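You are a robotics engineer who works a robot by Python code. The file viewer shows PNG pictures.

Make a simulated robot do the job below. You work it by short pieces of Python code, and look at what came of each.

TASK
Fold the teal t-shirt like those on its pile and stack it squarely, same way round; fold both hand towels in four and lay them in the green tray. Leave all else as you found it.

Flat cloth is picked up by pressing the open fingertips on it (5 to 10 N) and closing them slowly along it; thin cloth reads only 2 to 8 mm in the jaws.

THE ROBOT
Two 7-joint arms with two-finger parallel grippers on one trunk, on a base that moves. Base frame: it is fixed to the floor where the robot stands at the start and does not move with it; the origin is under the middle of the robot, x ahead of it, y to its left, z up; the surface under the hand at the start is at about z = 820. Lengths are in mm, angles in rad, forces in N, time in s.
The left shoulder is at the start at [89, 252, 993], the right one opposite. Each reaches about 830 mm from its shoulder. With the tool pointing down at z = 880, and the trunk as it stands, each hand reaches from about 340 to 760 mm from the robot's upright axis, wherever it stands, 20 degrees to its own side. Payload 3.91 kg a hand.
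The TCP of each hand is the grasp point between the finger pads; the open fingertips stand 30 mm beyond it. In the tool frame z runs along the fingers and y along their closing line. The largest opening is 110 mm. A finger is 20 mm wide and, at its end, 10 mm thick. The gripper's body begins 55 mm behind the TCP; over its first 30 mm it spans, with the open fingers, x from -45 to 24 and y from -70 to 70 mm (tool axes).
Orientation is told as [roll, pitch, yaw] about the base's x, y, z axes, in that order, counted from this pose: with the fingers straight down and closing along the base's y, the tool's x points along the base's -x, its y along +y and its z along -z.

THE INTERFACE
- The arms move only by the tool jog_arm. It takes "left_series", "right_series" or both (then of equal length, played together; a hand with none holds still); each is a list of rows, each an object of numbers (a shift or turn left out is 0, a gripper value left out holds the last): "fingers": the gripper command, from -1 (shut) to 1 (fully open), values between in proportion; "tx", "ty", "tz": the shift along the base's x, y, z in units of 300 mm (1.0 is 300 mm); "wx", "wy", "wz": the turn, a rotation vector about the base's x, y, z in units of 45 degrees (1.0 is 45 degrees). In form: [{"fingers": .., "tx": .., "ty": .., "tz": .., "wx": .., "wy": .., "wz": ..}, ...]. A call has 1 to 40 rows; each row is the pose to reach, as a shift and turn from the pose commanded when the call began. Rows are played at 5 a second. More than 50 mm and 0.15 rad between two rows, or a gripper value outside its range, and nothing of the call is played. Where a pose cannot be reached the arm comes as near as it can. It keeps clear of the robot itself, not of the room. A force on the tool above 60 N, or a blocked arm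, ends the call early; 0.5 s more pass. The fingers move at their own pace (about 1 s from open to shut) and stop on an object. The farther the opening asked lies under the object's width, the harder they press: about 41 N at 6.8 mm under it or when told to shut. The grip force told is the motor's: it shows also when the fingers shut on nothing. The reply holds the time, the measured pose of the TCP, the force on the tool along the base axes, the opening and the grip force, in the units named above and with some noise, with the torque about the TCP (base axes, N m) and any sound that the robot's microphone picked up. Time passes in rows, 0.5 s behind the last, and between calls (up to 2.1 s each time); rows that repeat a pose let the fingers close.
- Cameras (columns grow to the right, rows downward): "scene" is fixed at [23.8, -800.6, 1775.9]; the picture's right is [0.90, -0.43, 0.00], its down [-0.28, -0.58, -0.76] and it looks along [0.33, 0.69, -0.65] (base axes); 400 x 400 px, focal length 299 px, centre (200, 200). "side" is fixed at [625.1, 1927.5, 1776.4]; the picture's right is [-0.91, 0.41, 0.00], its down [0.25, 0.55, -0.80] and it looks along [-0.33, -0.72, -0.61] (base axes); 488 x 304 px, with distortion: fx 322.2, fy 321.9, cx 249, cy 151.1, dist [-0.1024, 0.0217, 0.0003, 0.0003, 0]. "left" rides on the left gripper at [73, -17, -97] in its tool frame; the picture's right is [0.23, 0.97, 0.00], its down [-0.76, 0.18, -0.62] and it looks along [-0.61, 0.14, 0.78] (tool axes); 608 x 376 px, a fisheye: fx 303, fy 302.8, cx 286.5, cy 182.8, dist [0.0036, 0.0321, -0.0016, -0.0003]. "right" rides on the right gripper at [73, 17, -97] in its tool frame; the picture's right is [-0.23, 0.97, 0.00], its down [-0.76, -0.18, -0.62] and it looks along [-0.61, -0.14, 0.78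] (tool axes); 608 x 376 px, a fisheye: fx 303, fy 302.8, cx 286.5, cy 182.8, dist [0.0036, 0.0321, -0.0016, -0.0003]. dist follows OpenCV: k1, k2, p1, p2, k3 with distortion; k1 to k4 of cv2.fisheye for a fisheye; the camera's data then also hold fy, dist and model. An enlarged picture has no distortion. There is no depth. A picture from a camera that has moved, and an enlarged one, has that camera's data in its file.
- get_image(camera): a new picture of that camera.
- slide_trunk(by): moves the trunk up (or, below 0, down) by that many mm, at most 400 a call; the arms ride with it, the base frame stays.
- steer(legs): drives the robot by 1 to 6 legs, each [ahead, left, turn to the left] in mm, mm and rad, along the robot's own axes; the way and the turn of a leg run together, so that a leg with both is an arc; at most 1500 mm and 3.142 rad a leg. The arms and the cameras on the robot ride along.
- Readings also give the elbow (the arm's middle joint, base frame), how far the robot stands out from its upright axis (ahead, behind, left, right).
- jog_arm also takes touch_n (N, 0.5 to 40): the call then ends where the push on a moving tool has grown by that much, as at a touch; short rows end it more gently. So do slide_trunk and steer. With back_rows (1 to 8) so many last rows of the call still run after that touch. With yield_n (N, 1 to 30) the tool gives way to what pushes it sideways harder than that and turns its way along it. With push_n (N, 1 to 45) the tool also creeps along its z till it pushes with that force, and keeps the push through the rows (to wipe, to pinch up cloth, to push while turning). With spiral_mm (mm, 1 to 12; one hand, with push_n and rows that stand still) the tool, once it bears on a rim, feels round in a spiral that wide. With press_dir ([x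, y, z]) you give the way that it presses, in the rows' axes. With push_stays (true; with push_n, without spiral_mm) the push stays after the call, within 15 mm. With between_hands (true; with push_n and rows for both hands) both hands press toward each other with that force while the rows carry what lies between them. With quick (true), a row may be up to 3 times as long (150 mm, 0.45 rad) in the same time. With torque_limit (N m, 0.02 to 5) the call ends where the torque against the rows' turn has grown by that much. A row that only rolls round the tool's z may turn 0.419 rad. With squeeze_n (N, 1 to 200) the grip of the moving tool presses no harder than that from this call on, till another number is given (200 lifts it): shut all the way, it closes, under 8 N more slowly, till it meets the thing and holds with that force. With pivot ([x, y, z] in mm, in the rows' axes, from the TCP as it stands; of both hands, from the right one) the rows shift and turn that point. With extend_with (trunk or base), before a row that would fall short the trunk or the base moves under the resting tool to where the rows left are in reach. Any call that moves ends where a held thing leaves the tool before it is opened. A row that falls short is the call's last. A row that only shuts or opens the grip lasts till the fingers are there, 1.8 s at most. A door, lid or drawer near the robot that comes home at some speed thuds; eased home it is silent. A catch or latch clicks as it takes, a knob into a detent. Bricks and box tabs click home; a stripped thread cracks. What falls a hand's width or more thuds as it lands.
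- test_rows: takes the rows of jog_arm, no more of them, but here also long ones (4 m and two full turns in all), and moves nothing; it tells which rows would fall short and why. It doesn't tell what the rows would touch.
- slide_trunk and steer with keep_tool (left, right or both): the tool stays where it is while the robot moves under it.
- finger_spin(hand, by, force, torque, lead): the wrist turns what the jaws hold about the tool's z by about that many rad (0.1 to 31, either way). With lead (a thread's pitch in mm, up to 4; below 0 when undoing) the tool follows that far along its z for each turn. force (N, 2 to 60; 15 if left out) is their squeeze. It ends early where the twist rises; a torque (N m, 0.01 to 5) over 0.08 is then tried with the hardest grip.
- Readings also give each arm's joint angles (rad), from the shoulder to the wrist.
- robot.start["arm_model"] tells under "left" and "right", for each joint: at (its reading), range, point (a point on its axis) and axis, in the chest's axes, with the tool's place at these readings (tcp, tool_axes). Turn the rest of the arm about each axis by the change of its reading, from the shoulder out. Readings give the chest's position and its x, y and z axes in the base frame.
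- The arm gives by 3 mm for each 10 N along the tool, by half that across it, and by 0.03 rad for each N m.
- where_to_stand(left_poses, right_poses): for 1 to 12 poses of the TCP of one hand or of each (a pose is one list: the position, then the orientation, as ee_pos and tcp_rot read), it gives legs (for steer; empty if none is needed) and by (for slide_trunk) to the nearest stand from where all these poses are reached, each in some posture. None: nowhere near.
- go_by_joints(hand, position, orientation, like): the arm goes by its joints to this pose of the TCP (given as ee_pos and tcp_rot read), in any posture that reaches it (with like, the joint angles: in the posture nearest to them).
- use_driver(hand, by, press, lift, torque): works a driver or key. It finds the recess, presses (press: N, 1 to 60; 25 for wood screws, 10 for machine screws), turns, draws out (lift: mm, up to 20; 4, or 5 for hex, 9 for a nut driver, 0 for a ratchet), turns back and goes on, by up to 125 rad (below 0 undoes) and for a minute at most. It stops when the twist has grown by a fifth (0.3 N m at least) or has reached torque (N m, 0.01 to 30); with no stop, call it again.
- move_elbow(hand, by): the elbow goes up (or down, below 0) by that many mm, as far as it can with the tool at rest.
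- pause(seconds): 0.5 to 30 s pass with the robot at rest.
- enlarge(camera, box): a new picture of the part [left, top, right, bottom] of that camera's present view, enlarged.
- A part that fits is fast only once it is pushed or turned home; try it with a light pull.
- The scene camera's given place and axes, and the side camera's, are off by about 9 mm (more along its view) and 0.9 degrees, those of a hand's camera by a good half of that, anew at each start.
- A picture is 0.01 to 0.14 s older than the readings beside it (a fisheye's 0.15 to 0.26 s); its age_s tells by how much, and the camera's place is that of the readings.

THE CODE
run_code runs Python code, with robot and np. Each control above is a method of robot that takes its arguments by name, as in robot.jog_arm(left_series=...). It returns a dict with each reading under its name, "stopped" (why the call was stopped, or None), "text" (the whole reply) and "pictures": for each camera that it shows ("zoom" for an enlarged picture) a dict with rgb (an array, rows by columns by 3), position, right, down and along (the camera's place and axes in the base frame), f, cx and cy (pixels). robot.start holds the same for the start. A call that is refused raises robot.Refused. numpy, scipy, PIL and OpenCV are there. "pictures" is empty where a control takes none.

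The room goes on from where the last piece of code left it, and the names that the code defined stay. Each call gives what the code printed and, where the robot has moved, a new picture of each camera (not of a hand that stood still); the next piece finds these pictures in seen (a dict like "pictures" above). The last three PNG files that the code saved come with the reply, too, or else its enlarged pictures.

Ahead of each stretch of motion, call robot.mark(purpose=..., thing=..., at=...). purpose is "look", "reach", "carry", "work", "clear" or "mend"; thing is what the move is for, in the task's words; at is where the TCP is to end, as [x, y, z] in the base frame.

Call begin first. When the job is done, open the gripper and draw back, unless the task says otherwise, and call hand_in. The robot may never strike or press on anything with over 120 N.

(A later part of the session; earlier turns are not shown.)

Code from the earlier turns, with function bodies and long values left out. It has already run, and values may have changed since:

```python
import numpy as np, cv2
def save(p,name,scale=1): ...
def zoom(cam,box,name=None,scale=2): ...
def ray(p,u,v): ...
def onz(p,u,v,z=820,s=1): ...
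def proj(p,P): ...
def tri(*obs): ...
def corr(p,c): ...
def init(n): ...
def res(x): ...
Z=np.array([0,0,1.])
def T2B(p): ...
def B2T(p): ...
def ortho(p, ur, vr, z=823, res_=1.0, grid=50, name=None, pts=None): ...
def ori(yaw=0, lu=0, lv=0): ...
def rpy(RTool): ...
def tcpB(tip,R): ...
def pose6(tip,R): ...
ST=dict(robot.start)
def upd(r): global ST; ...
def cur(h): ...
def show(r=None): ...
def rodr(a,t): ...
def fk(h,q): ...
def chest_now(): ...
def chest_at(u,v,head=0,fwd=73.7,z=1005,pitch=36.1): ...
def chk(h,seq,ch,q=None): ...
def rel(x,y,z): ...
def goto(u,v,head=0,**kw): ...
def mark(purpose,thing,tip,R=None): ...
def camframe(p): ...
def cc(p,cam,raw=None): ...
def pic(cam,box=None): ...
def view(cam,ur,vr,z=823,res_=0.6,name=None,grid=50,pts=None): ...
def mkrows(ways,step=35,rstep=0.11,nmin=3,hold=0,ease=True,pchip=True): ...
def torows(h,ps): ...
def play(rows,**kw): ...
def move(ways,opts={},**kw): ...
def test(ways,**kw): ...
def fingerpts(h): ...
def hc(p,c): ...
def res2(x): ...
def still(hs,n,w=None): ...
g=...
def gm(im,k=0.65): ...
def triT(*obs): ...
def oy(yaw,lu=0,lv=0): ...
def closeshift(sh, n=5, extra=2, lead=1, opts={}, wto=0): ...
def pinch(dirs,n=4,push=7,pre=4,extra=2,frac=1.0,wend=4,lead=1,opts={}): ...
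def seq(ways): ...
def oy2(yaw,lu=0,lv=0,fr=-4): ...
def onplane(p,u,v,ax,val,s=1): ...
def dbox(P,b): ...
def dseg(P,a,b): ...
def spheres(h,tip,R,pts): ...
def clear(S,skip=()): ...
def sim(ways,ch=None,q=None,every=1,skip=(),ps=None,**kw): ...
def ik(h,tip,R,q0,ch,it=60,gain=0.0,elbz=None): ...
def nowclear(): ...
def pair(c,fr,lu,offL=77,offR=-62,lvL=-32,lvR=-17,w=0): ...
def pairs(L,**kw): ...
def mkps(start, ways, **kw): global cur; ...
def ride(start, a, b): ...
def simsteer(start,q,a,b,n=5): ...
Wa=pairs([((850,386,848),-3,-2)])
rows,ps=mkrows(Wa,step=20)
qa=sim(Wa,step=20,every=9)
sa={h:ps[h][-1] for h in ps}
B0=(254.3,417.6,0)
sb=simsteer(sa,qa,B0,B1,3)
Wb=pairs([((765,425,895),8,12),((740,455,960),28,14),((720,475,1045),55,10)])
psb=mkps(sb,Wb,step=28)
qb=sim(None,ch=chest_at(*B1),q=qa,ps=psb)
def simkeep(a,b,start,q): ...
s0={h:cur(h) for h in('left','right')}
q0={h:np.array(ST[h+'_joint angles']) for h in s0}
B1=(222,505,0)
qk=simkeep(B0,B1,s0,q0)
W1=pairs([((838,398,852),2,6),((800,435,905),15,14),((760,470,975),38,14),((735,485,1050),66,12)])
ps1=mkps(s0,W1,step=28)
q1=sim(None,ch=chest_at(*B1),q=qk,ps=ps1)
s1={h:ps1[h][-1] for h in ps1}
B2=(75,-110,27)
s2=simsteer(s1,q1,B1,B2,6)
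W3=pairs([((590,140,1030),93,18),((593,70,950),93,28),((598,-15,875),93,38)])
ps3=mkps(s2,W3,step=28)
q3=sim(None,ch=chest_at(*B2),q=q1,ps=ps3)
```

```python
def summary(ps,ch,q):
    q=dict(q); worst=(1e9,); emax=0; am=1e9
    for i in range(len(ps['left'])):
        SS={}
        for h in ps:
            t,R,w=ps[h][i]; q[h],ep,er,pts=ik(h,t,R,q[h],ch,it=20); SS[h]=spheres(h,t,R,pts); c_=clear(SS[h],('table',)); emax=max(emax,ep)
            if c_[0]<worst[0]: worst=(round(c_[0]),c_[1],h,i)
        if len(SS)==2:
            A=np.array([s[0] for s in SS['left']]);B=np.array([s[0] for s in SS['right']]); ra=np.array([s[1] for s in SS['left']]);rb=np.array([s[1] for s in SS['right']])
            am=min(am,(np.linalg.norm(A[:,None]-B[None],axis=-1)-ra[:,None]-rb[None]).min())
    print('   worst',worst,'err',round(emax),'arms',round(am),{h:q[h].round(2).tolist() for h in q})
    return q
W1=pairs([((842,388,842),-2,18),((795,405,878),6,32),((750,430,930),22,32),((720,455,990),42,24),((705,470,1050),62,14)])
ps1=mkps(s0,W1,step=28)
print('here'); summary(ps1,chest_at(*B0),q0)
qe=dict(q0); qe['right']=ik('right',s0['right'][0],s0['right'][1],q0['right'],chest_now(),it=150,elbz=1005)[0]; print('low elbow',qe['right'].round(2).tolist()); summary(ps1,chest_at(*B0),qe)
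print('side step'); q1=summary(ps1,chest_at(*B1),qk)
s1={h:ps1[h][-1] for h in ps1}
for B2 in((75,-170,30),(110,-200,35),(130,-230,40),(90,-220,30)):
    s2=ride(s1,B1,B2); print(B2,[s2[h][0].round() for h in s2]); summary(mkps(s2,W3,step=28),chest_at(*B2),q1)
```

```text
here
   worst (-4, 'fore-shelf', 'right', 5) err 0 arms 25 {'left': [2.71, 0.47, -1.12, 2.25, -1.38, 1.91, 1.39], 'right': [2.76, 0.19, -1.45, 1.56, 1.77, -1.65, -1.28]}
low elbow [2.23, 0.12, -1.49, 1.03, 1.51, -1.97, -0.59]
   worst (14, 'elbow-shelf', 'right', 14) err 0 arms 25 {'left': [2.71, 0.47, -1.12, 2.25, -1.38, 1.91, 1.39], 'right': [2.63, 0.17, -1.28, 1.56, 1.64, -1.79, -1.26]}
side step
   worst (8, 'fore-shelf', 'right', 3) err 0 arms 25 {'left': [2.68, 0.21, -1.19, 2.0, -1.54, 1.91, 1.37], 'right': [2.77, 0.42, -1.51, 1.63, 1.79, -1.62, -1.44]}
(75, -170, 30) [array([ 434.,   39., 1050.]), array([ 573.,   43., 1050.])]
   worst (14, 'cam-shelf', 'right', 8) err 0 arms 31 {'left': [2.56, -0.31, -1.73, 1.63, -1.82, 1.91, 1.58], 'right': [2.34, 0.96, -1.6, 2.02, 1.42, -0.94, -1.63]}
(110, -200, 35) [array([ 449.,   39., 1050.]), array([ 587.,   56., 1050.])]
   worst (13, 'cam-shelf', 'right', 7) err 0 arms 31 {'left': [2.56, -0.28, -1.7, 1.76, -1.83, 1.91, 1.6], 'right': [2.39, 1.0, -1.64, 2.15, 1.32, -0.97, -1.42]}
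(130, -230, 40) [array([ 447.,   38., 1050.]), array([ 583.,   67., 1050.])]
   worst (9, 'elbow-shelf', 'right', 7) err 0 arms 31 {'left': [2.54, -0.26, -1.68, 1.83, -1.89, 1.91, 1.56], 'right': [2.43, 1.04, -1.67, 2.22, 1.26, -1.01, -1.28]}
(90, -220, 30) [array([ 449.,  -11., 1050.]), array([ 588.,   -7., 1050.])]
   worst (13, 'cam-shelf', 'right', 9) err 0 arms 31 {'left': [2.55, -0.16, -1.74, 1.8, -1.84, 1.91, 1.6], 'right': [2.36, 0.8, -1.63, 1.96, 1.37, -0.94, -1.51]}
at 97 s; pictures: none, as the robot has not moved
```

```python
mark('carry','teal t-shirt (onto its pile)',(598,-15,875),oy2(90,38,-17,93))
r=upd(robot.move_elbow(hand='right',by=-35)); show(r)
t=test(W1,step=28); summary(mkrows(W1,step=28)[1],chest_now(),{h:np.array(ST[h+'_joint angles']) for h in s0})
if 'every row' in t['text']:
    r=move({h:W1[h][:2] for h in W1},step=24); nowclear()
    save(g(pic('left',[130,0,480,230])),'a.png',1.5); save(g(pic('right',[150,0,500,230])),'b.png',1.5); save(pic('scene',[255,155,325,225]),'c.png',2)
```

```text
left tip [859.  452.8 828.7] z [-0.14, -0.52, -0.84] w 6.8 gf 20.2 F [ 0.9 -1.3  8. ] elb [663. 770. 964.] q [2.08, 0.4, -1.3, 1.24, -1.27, 1.44, -0.84]
right tip [855.1 313.7 825.2] z [-0.16, -0.27, -0.95] w 6.8 gf 34.5 F [0.7 2.1 7. ] elb [ 677.  151. 1012.] q [2.25, 0.13, -1.53, 1.03, 1.54, -1.95, -0.59]
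t 97.5 base [255.  417.9] -0.1 chest [ 327.4  417.4 1005.5]
20 rows: left hand would fall short: row 15, 16, 17, 18, 19, 20 (row 15: the arm would meet the robot's body; short by 26.0 mm and 0.105 rad; the last pose is in reach with the trunk moved by 150.0 mm; with extend_with the robot looks for a place from which the rows are in reach)
   worst (15, 'fore-shelf', 'right', 5) err 0 arms 26 {'left': [2.71, 0.47, -1.12, 2.25, -1.38, 1.91, 1.39], 'right': [2.64, 0.17, -1.3, 1.56, 1.65, -1.78, -1.26]}
at 98 s; pictures: scene, side
```

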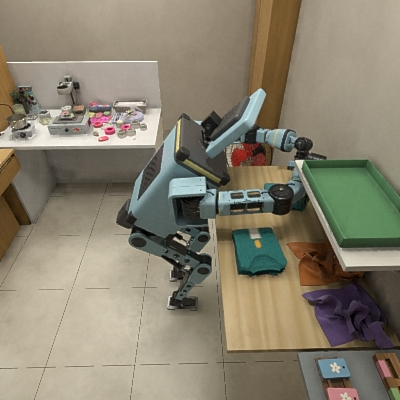

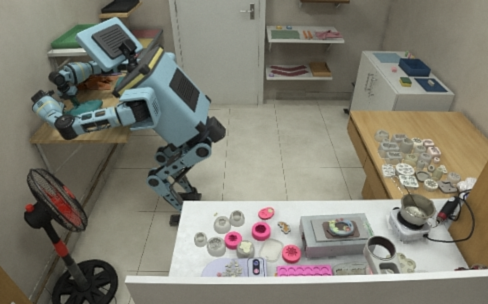

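```python
Wa={h:W1[h][:3] for h in W1}; t=test(Wa,step=26)
if 'every row' in t['text']:
    r=move({h:W1[h][:2] for h in W1},step=24); nowclear()
    save(g(pic('left',[130,0,480,230])),'a.png',1.5); save(g(pic('right',[100,0,500,230])),'b.png',1.5); save(pic('scene',[255,155,325,225]),'c.png',2)
```

```text
13 rows: every row is in reach
left tip [786.7 481.7 873.3] z [0.57, -0.39, -0.73] w 4.7 gf 41.0 F [-0.3 -1.1  0.5] elb [614. 868. 982.] q [2.13, 0.73, -1.36, 2.24, -2.12, 1.27, 0.26]
right tip [801.3 342.6 874.4] z [0.55, -0.2, -0.81] w 6.5 gf 32.2 F [ 1.3  1.3 -0.2] elb [ 656.   79. 1076.] q [2.46, 0.35, -1.67, 1.96, 1.21, -1.7, -0.18]
t 100.1 base [255.  417.9] -0.1 chest [ 327.8  417.5 1007.2]
>> left joints allow a turn about the tool's z of: [3.665, -3.491]
>> right joints allow a turn about the tool's z of: [3.316, -2.793]
left clearance 74 body-table
right clearance 18 elbow-shelf
at 100 s; pictures: scene, right, left, side, a.png, b.png, c.png
```

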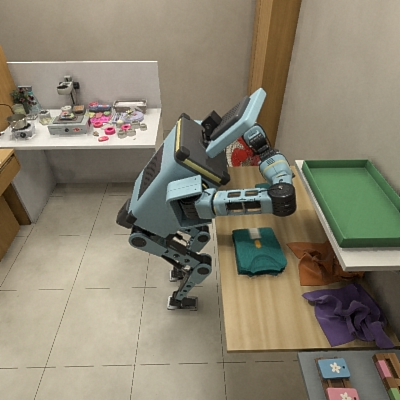

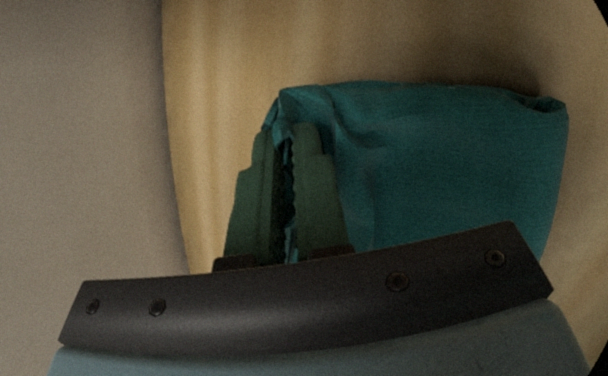

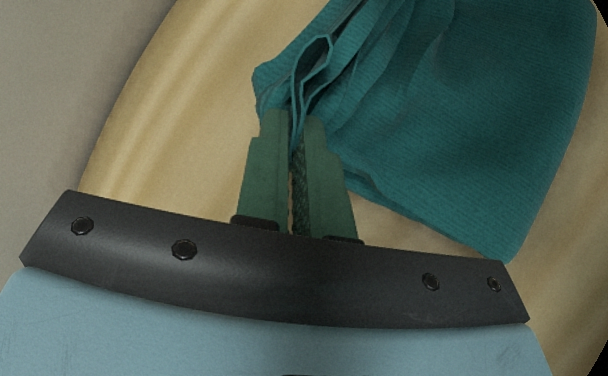

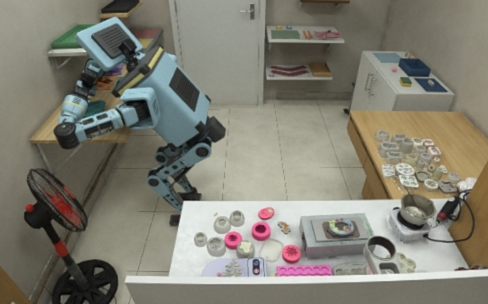

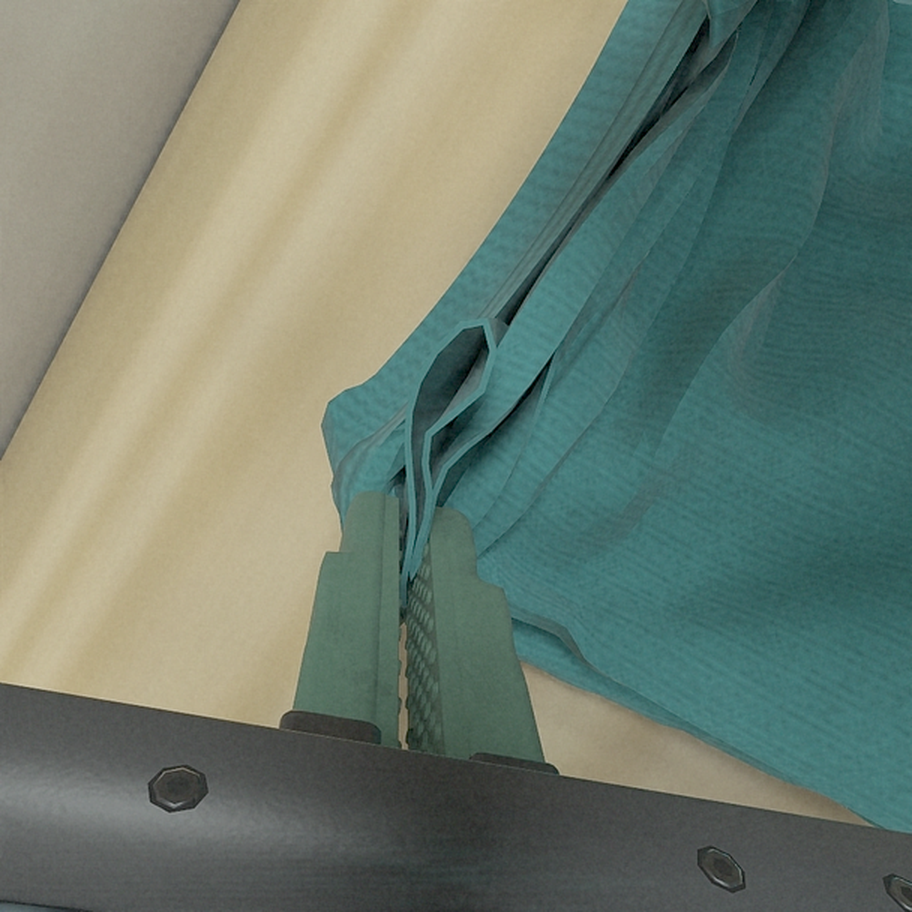

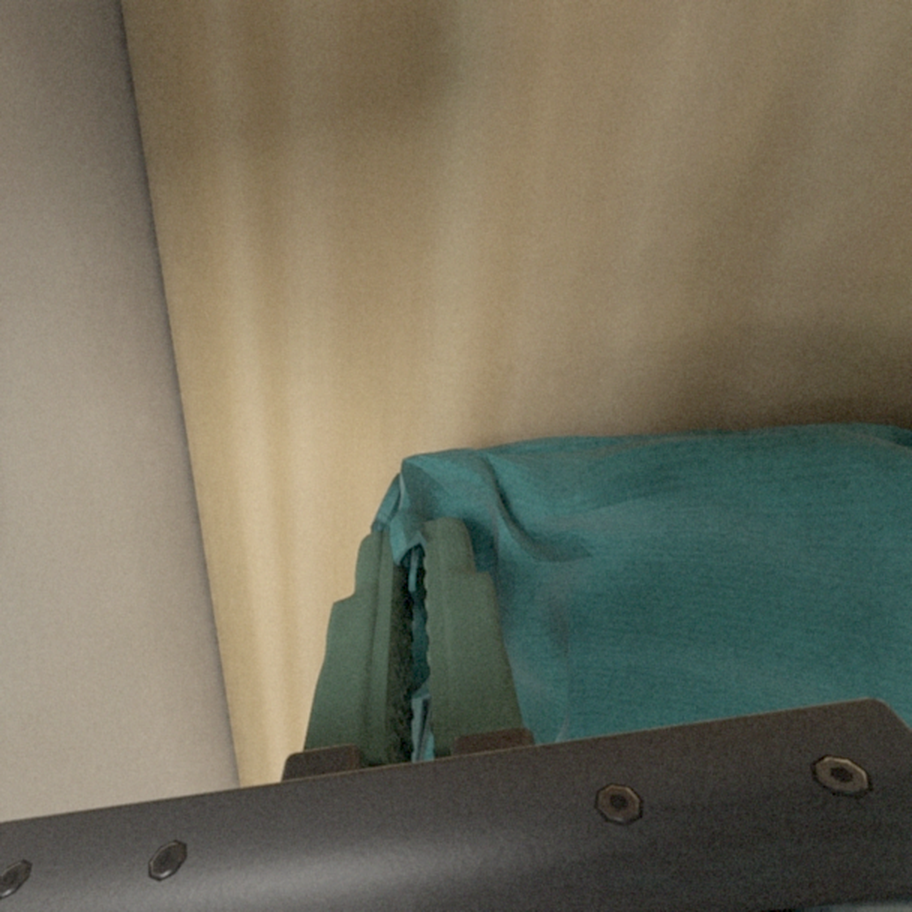

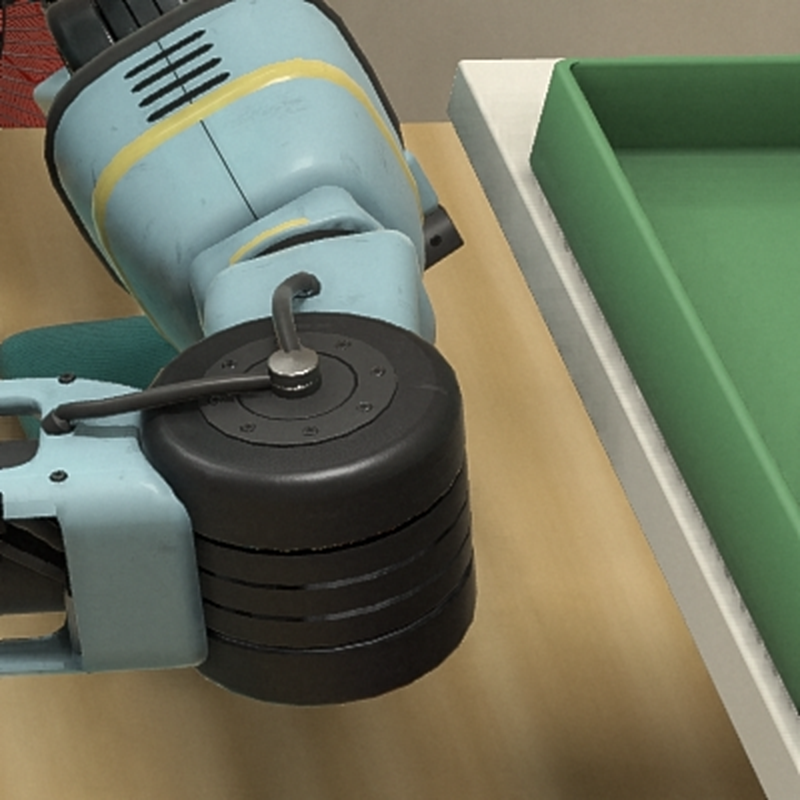

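```python
Wb=pairs([((762,425,915),17,28),((740,445,945),28,22)])
t=test(Wb,step=26); summary(mkrows(Wb,step=26)[1],chest_now(),{h:np.array(ST[h+'_joint angles']) for h in s0})
if 'every row' in t['text']:
    r=move(Wb,step=26); nowclear()
    r=upd(robot.slide_trunk(by=125)); show(r); nowclear(); print(ST['chest axes'],ST['trunk travel left (down, up)'])
    save(pic('side',[55,65,150,145]),'a.png',2); save(pic('scene',[235,130,325,230]),'b.png',2)
```

```text
6 rows: every row is in reach
   worst (10, 'fore-shelf', 'right', 4) err 0 arms 33 {'left': [2.32, 0.72, -1.2, 2.42, -1.81, 1.61, 0.71], 'right': [2.56, 0.29, -1.51, 1.87, 1.47, -1.69, -0.56]}
left tip [704.  513.  945.5] z [0.56, -0.26, -0.79] w 4.7 gf 40.7 F [-0.1 -0.3  0.4] elb [ 611.  867. 1040.] q [2.33, 0.72, -1.2, 2.42, -1.8, 1.6, 0.71]
right tip [768.5 390.1 945.1] z [0.46, -0.06, -0.89] w 6.5 gf 33.2 F [ 0.5  0.8 -0.1] elb [ 648.   97. 1111.] q [2.56, 0.29, -1.5, 1.87, 1.48, -1.7, -0.57]
t 101.7 base [255.  417.9] -0.1 chest [ 327.8  417.5 1005.9]
>> left joints allow a turn about the tool's z of: [3.665, -2.443]
>> right joints allow a turn about the tool's z of: [3.491, -2.443]
left clearance 143 upper-table
right clearance 10 fore-shelf
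left tip [ 704.1  512.7 1069.3] z [0.56, -0.26, -0.79] w 4.7 gf 41.0 F [-0.1  0.1  0. ] elb [ 611.  842. 1100.] q [1.96, 0.62, -0.96, 2.35, -1.89, 1.8, 0.58]
right tip [ 769.2  389.9 1069. ] z [0.46, -0.07, -0.88] w 6.5 gf 32.6 F [ 0.7  0.3 -0.4] elb [ 650.  115. 1158.] q [2.18, 0.23, -1.23, 1.8, 1.25, -1.95, -0.7]
t 103.8 base [255.1 418. ] -0.1 chest [ 306.3  417.8 1122.9]
left clearance 240 upper-table
right clearance 15 elbow-shelf
[[0.8023, -0.353, -0.4814], [0.4027, 0.9153, 0.0], [0.4406, -0.1939, 0.8765]] [-378.0, 136.0]
at 105 s; pictures: scene, right, left, side, a.png, b.png
```

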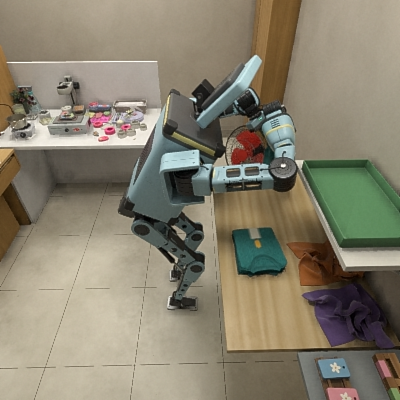

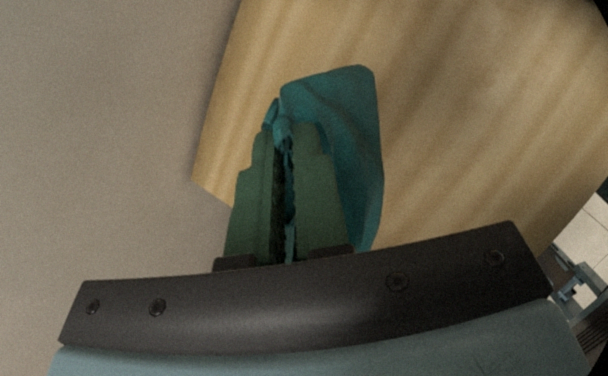

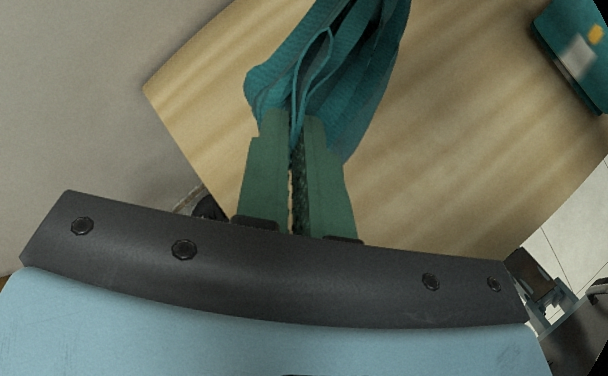

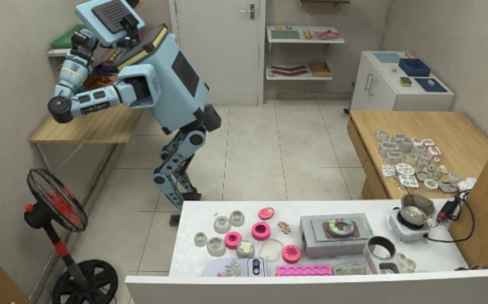

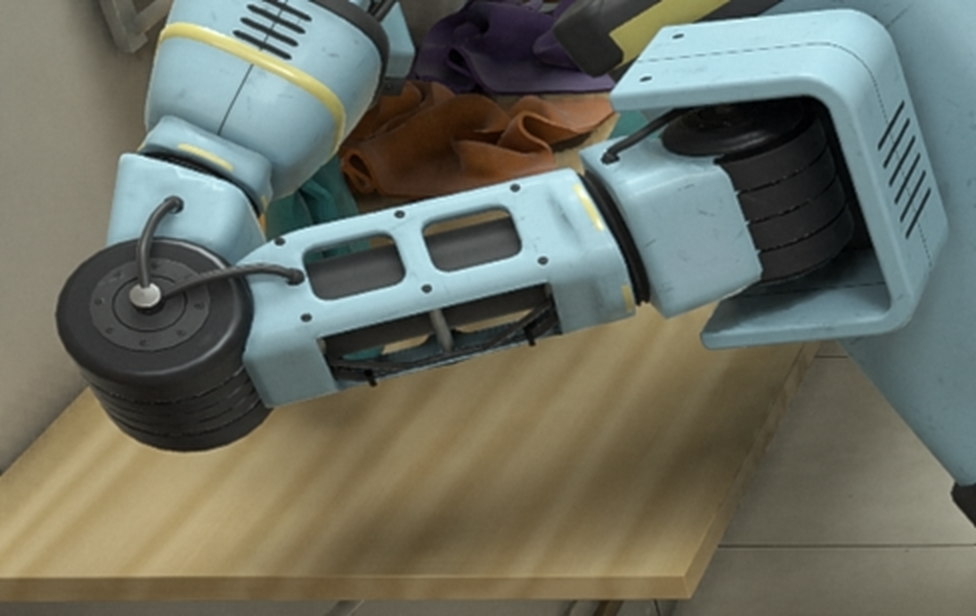

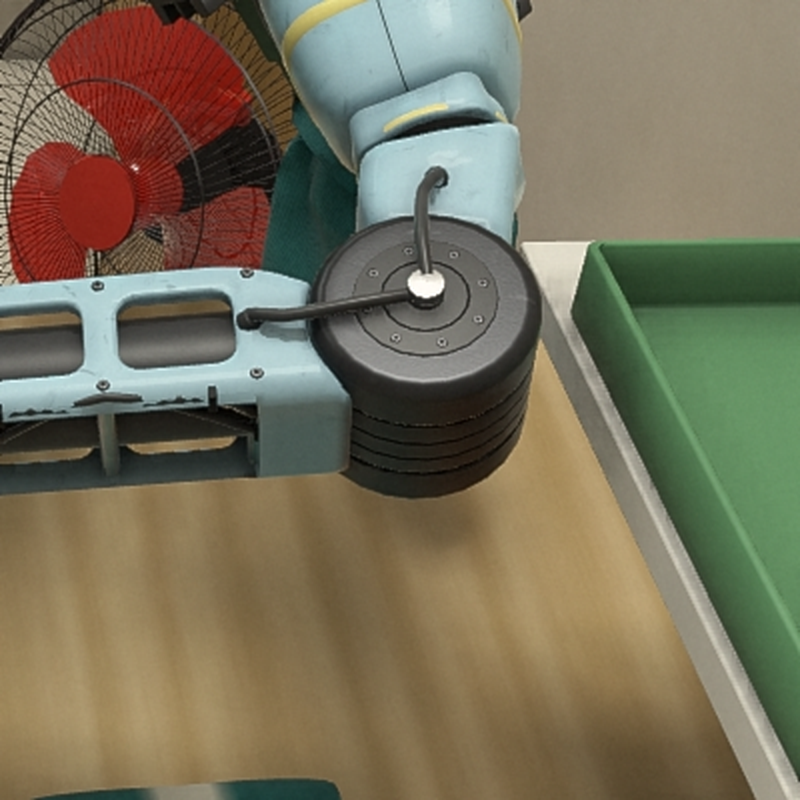

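```python
def chest_par():
    c,Rc=chest_now(); b=ST['robot x, y, heading']; p=B2T([b[0],b[1],0]); hd=np.degrees(np.arctan2(-Rc[0,1],Rc[1,1]))
    fwd=(c-p)@np.array([np.cos(np.radians(hd)),np.sin(np.radians(hd)),0]); return (p[0],p[1],hd),dict(fwd=fwd,z=c[2],pitch=np.degrees(np.arcsin(Rc[0,2]*np.cos(np.radians(hd))+Rc[1,2]*np.sin(np.radians(hd)))))
def arcpose(a,b,s):
    dl=np.radians(b[2]-a[2]); D=np.array(b[:2])-np.array(a[:2]); r2=lambda t:np.array([[np.cos(t),-np.sin(t)],[np.sin(t),np.cos(t)]])
    p=np.array(a[:2])+r2(dl*(s-1)/2)@D*s*np.sinc(dl*s/2/np.pi)/np.sinc(dl/2/np.pi); return (p[0],p[1],a[2]+(b[2]-a[2])*s)
def simsteer(start,q,a,b,cp,n=8,quiet=False):
    w=(1e9,)
    for s in np.linspace(0,1,n+1)[1:]:
        m=arcpose(a,b,s); P=ride(start,a,m); ch=chest_at(*m,**cp); line='steer %s'%np.round(m)
        for h in P:
            pts=ch[0]+fk(h,q[h])[2]@ch[1].T; c_=clear(spheres(h,P[h][0],P[h][1],pts)); line+=' | %s %s clr %.0f %s'%(h[0],P[h][0].round(),c_[0],c_[1])
            if c_[0]<w[0]: w=(round(c_[0]),c_[1],h,s)
        if not quiet: print(line)
    print('   steer worst',w); return P
def state(): return {h:cur(h) for h in('left','right')},{h:np.array(ST[h+'_joint angles']) for h in('left','right')}
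Bn,cp=chest_par(); print(Bn,cp); s0,q0=state()
W3=pairs([((560,150,1065),78,18),((586,150,1040),93,18),((592,75,955),93,28),((598,-15,875),93,38)])
for B2 in((80,-130,30),(90,-170,32),(100,-100,35)):
    print(B2); s2=simsteer(s0,q0,Bn,B2,cp,quiet=B2[1]!=-130); print([s2[h][0].round() for h in s2]); summary(mkps(s2,W3,step=28),chest_at(*B2,**cp),q0)
```

```text
(np.float64(255.14120513273264), np.float64(417.97811598625213), np.float64(-0.23727380617373772)) {'fwd': np.float64(51.13315873484679), 'z': np.float64(1122.9), 'pitch': np.float64(28.775493662749163)}
(80, -130, 30)
steer [218. 356.   4.] | l [ 659.  480. 1069.] clr 235 cam-shelf | r [ 733.  361. 1069.] clr 33 elbow-shelf
steer [185. 291.   7.] | l [ 617.  444. 1069.] clr 224 cam-shelf | r [ 698.  331. 1069.] clr 49 elbow-shelf
steer [156. 224.  11.] | l [ 577.  405. 1069.] clr 216 elbow-table | r [ 665.  298. 1069.] clr 62 elbow-shelf
steer [131. 156.  15.] | l [ 540.  364. 1069.] clr 222 elbow-table | r [ 635.  263. 1069.] clr 73 elbow-shelf
steer [111.  86.  19.] | l [ 505.  321. 1069.] clr 239 elbow-table | r [ 607.  226. 1069.] clr 81 elbow-shelf
steer [96. 14. 22.] | l [ 474.  275. 1069.] clr 262 elbow-table | r [ 581.  187. 1069.] clr 87 elbow-shelf
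steer [ 86. -57.  26.] | l [ 445.  227. 1069.] clr 289 elbow-table | r [ 558.  146. 1069.] clr 90 elbow-shelf
steer [  80. -130.   30.] | l [ 420.  178. 1069.] clr 301 body-table | r [ 538.  105. 1069.] clr 90 elbow-shelf
   steer worst (33, 'elbow-shelf', 'right', np.float64(0.125))
[array([ 420.,  178., 1069.]), array([ 538.,  105., 1069.])]
   worst (15, 'cam-shelf', 'right', 9) err 11 arms 31 {'left': [2.03, -0.4, -1.82, 1.46, -2.16, 1.95, 1.57], 'right': [1.59, 1.01, -1.2, 2.01, 1.15, -0.93, -1.77]}
(90, -170, 32)
   steer worst (33, 'elbow-shelf', 'right', np.float64(0.125))
[array([ 419.,  150., 1069.]), array([ 540.,   80., 1069.])]
   worst (15, 'cam-shelf', 'right', 9) err 0 arms 31 {'left': [2.07, -0.34, -1.84, 1.58, -2.15, 1.92, 1.59], 'right': [1.62, 0.95, -1.24, 2.01, 1.08, -0.96, -1.66]}
(100, -100, 35)
   steer worst (29, 'elbow-shelf', 'right', np.float64(0.125))
[array([ 412.,  236., 1069.]), array([ 536.,  174., 1069.])]
   worst (15, 'cam-shelf', 'right', 9) err 78 arms 31 {'left': [1.93, -0.4, -1.77, 1.42, -2.27, 2.01, 1.52], 'right': [1.53, 1.26, -1.2, 2.2, 1.13, -0.85, -1.69]}
at 105 s; pictures: none, as the robot has not moved
```

```python
r=goto(90,-195,32); show(r); nowclear()
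t=test(W3,step=28); summary(mkrows(W3,step=28)[1],chest_now(),state()[1])
save(pic('side',[85,35,175,115]),'a.png',2); save(pic('scene',[205,150,325,290]),'b.png',2)
```

```text
leg [-331.57, -551.16, 0.56]
left tip [ 420.3  121.8 1069.9] z [0.61, 0.08, -0.79] w 4.7 gf 41.2 F [-0.  -0.2  0.2] elb [ 167.  351. 1100.] q [1.97, 0.62, -0.96, 2.35, -1.89, 1.79, 0.58]
right tip [ 540.8   52.  1069.6] z [0.43, 0.19, -0.89] w 6.2 gf 32.4 F [ 0.4  0.1 -0.8] elb [ 586. -244. 1158.] q [2.18, 0.23, -1.23, 1.8, 1.25, -1.95, -0.69]
t 110.5 base [  91.9 -196.1] 31.8 chest [ 134.1 -170.7 1122.8]
left clearance 301 body-table
right clearance 78 elbow-shelf
19 rows: every row is in reach
   worst (15, 'cam-shelf', 'right', 10) err 0 arms 31 {'left': [2.06, -0.26, -1.84, 1.65, -2.18, 1.92, 1.57], 'right': [1.65, 0.86, -1.26, 1.95, 1.05, -0.98, -1.64]}
at 111 s; pictures: scene, right, left, side, a.png, b.png
```

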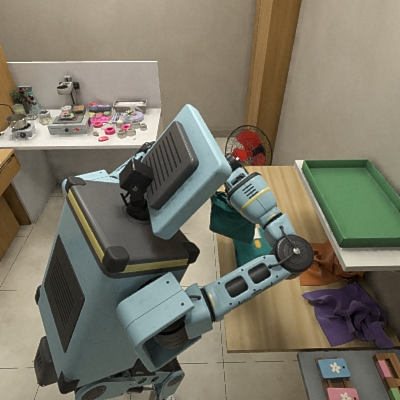

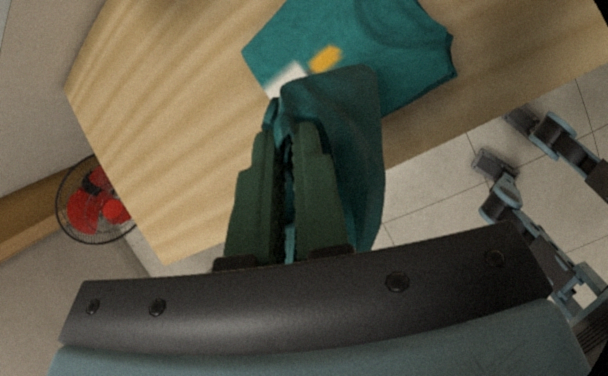

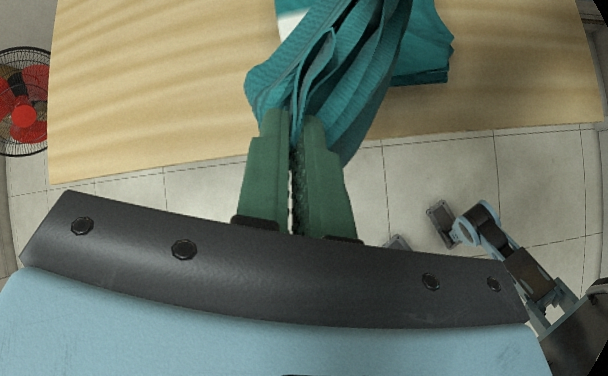

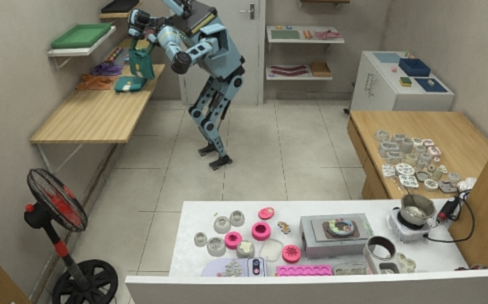

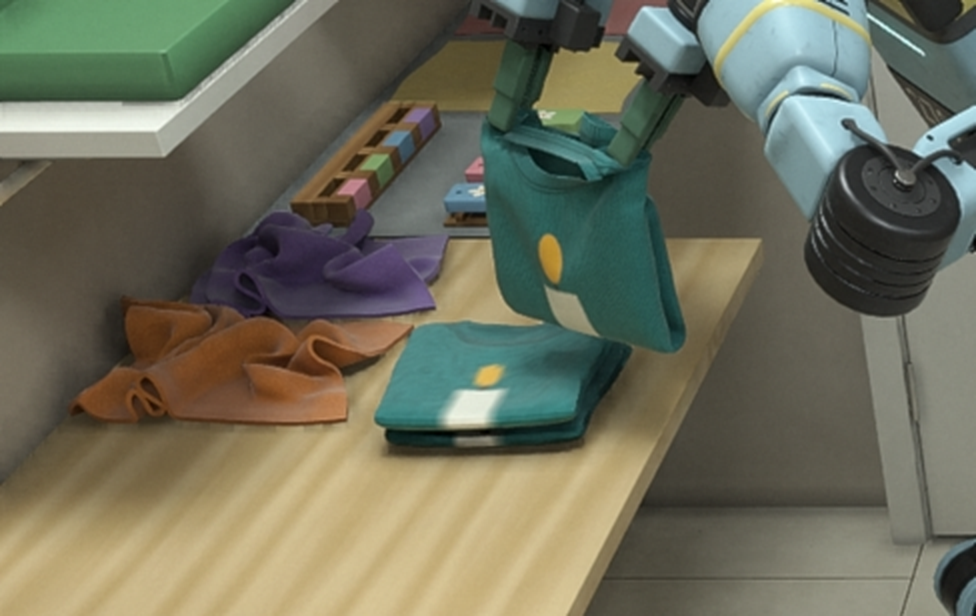

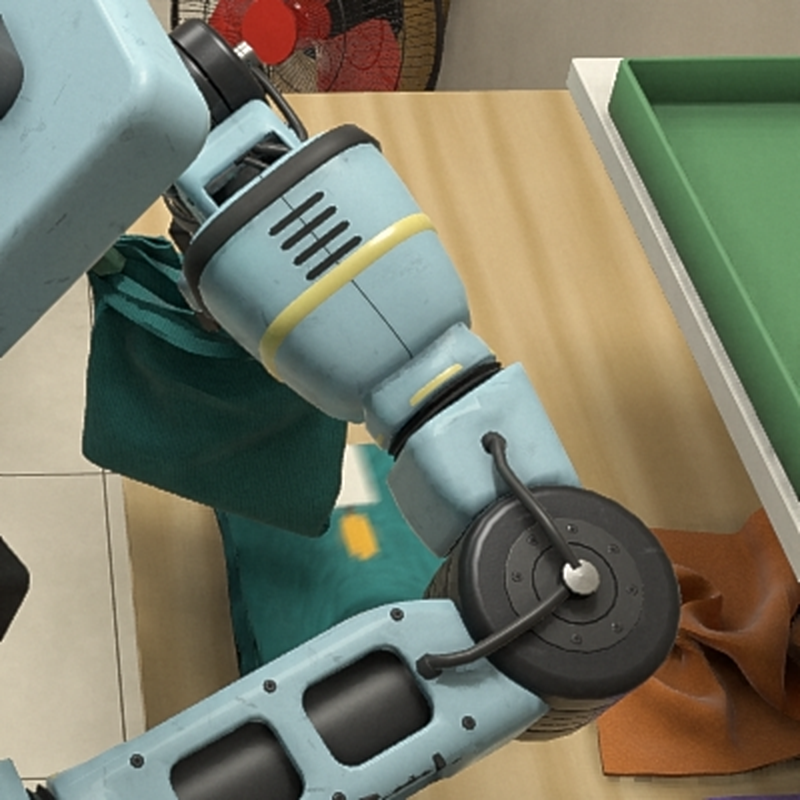

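```python
P1=pic('side',[85,35,175,115]); P2=pic('scene',[205,150,325,290])
a=triT((P1,680,345,2),(P2,87,457,2)); b=triT((P1,505,305,2),(P2,325,532,2)); print(a,b)
n=np.array([-np.sin(np.radians(59.8)),np.cos(np.radians(59.8)),0]); f_=np.array([n[1],-n[0],0]); c0=cur('left')[0]-77*n
for X in(a[0],b[0]): print('along grips',round((X-c0)@n),'forward',round((X-c0)@f_),'down',round(c0[2]-X[2]))
Wc=pairs([((540,135,1070),75,20),((586,150,1066),93,18)])
r=move(Wc,step=22); nowclear()
P1=pic('side',[85,35,175,115]); P2=pic('scene',[215,160,315,280]); save(P1,'a.png',2); save(P2,'b.png',2)
```

```text
(array([404.3, 108.9, 900.1]), [1.6, 1.6]) (array([567.9,  37.4, 903.3]), [9.8, 9.8])
along grips 84 forward -19 down 170
along grips -93 forward 1 down 167
left tip [ 509.7  146.3 1065.8] z [0.49, 0.33, -0.81] w 4.7 gf 40.9 F [-0.2  0.5  0.2] elb [ 218.  311. 1175.] q [2.25, 0.43, -1.36, 1.95, -1.95, 1.75, 1.02]
right tip [ 647.7  153.8 1065.3] z [0.26, 0.32, -0.91] w 6.2 gf 32.1 F [ 0.4 -0.  -0.4] elb [ 567. -211. 1173.] q [2.24, 0.12, -1.33, 1.13, 1.34, -1.54, -1.68]
t 113.2 base [  91.8 -196.3] 31.8 chest [ 133.9 -170.7 1122.3]
>> left joints allow a turn about the tool's z of: [4.014, -2.094]
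>> right joints allow a turn about the tool's z of: [5.061, -1.222]
left clearance 211 cam-tray
right clearance 32 cam-tray
at 114 s; pictures: scene, right, left, side, a.png, b.png
```

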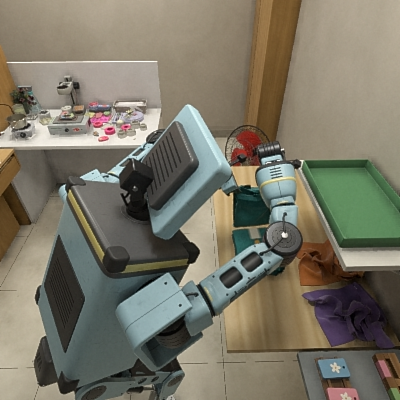

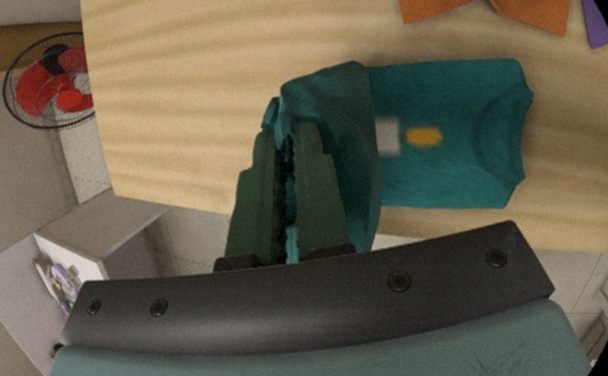

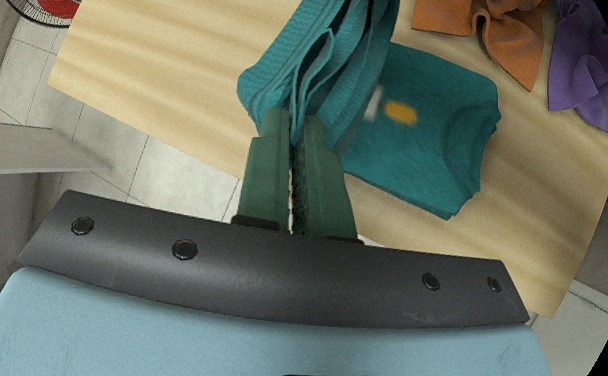

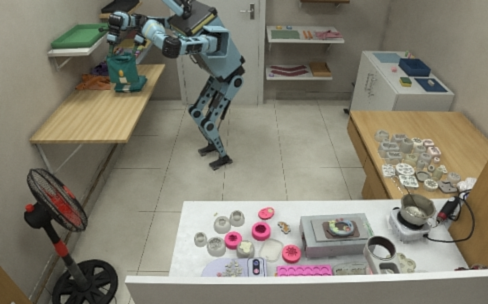

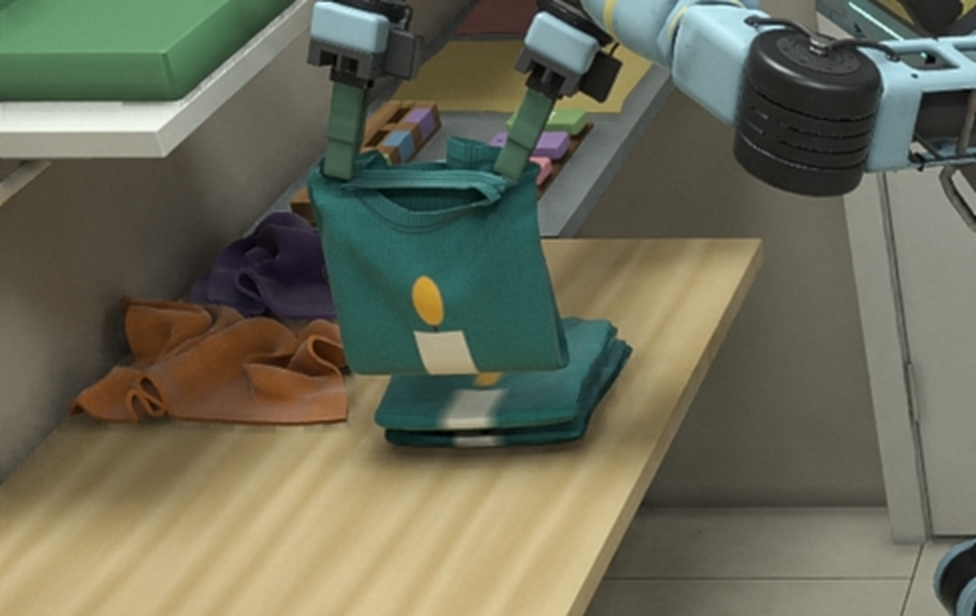

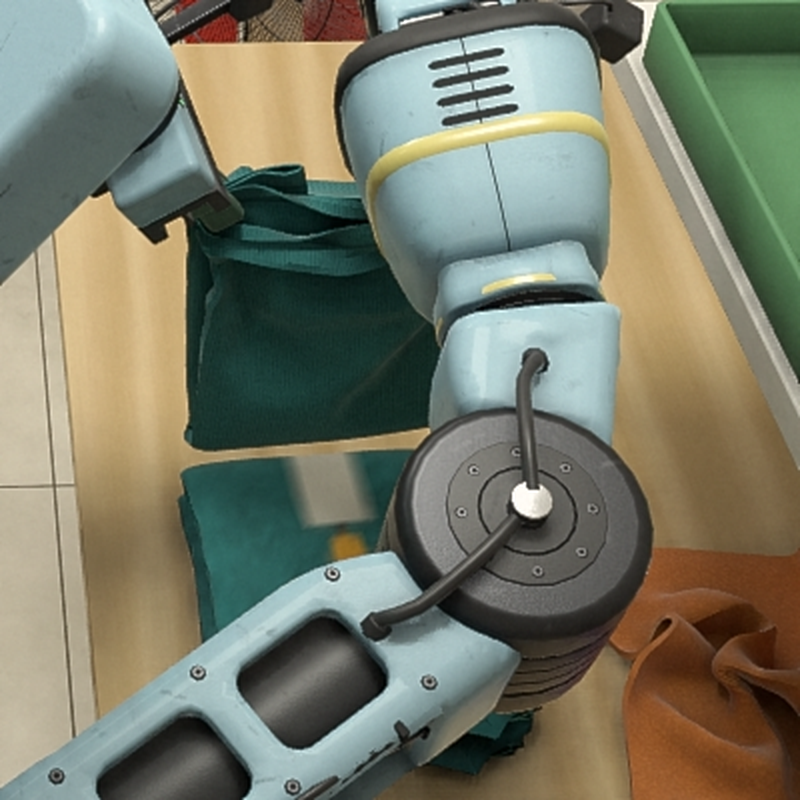

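```python
print(triT((P1,565,366,2),(P2,190,445,2)))
Wd=pairs([((583,168,1048),93,18),((584,158,1020),93,19),((587,108,982),93,24)])
summary(mkrows(Wd,step=18)[1],chest_now(),state()[1])
r=move(Wd,step=18); nowclear()
P1=pic('side',[100,50,160,100]); P2=pic('scene',[215,180,315,280]); save(P1,'a.png',2); save(P2,'b.png',2)
```

```text
(array([500.6, 132.3, 891.6]), [1.0, 1.0])
   worst (18, 'cam-shelf', 'right', 8) err 0 arms 31 {'left': [2.15, 0.28, -1.52, 2.0, -2.13, 1.81, 1.24], 'right': [2.06, 0.37, -1.36, 1.51, 1.24, -1.37, -1.56]}
left tip [509.6 103.4 982.6] z [0.46, 0.43, -0.78] w 4.7 gf 40.4 F [0.2 0.3 0.1] elb [ 258.  278. 1155.] q [2.2, 0.28, -1.57, 2.0, -2.09, 1.77, 1.28]
right tip [648.5 110.5 982.3] z [0.24, 0.42, -0.88] w 6.2 gf 32.0 F [ 1.  -0.  -0.2] elb [ 603. -283. 1111.] q [2.05, 0.36, -1.35, 1.51, 1.23, -1.38, -1.56]
t 118.2 base [  91.8 -196.3] 31.8 chest [ 134.  -170.7 1122.7]
>> left joints allow a turn about the tool's z of: [4.538, -1.92]
>> right joints allow a turn about the tool's z of: [5.236, -1.396]
left clearance 193 body-table
right clearance 18 cam-shelf
at 119 s; pictures: scene, right, left, side, a.png, b.png
```

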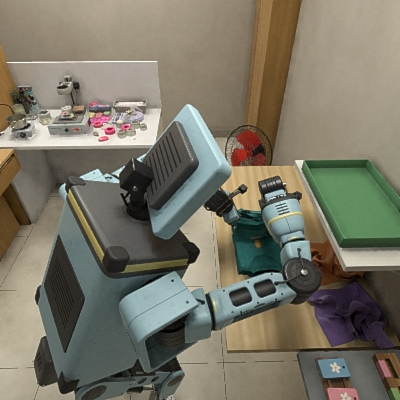

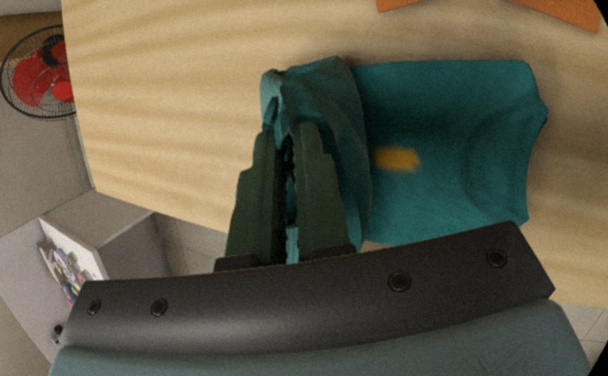

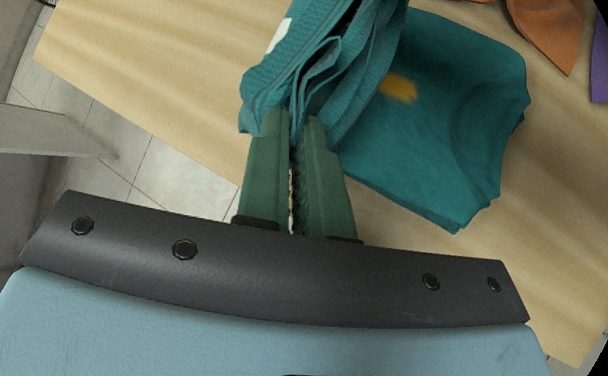

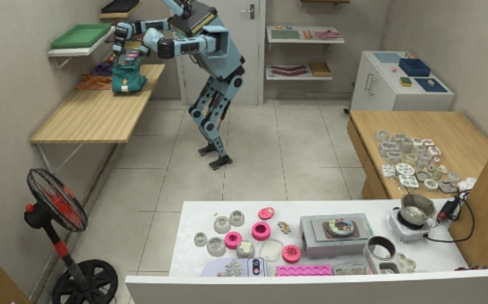

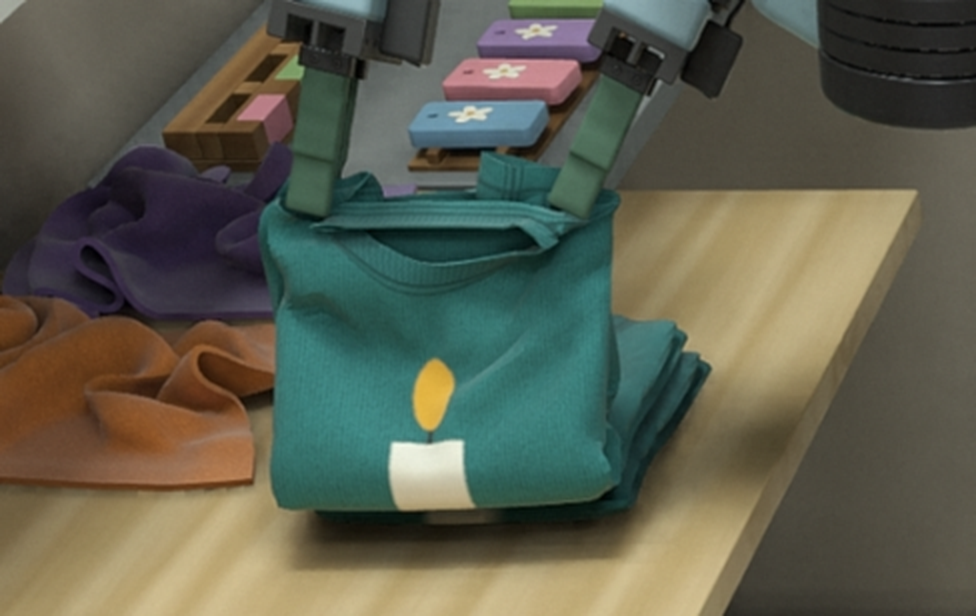

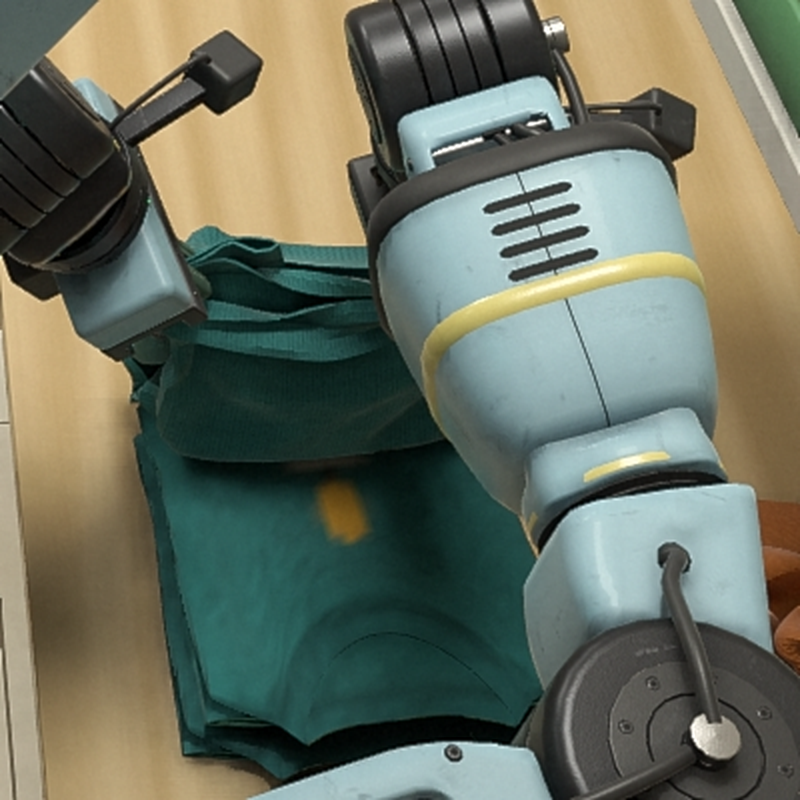

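```python
for z in(845,855): print(z,B2T(onz(P1,280,505,z,2)),B2T(onz(P1,600,497,z,2)),B2T(onz(P1,435,509,z,2)))
We=pairs([((591,50,932),93,30),((594,8,893),93,36),((595,-8,880),93,38)])
t=test(We,step=18)
if 'every row' in t['text']:
    r=move(We,step=18); nowclear()
    P1=pic('side',[100,55,160,100]); save(P1,'a.png',2)
    a=view('right',(470,730),(-110,220),z=862,res_=0.45,grid=20); b=view('left',(470,730),(-110,220),z=862,res_=0.45,grid=20); save(gm(np.hstack([a,b]),0.8),'b.png')
```

```text
845 [675.7 168.7 845. ] [505.6 160.4 845. ] [590.6 173.9 845. ]
855 [666.4 188.6 855. ] [498.1 180.3 855. ] [582.2 193.8 855. ]
12 rows: every row is in reach
left tip [518.4 -11.8 879.5] z [0.39, 0.63, -0.67] w 4.7 gf 41.6 F [0.4 1.5 1.8] elb [ 342.  125. 1131.] q [2.16, -0.26, -1.89, 1.68, -2.09, 1.85, 1.62]
right tip [657.4  -4.3 880.3] z [0.19, 0.63, -0.75] w 6.2 gf 32.2 F [0.4 0.6 1.1] elb [ 598. -452. 1035.] q [1.71, 0.86, -1.32, 1.94, 1.07, -0.95, -1.61]
t 121.3 base [  91.8 -196.3] 31.8 chest [ 133.9 -170.7 1122.5]
>> left joints allow a turn about the tool's z of: [0.0, -1.396]
>> right joints allow a turn about the tool's z of: [5.411, -1.571]
left clearance 70 body-table
right clearance 78 fore-shelf
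at 122 s; pictures: scene, right, left, side, a.png, b.png
```

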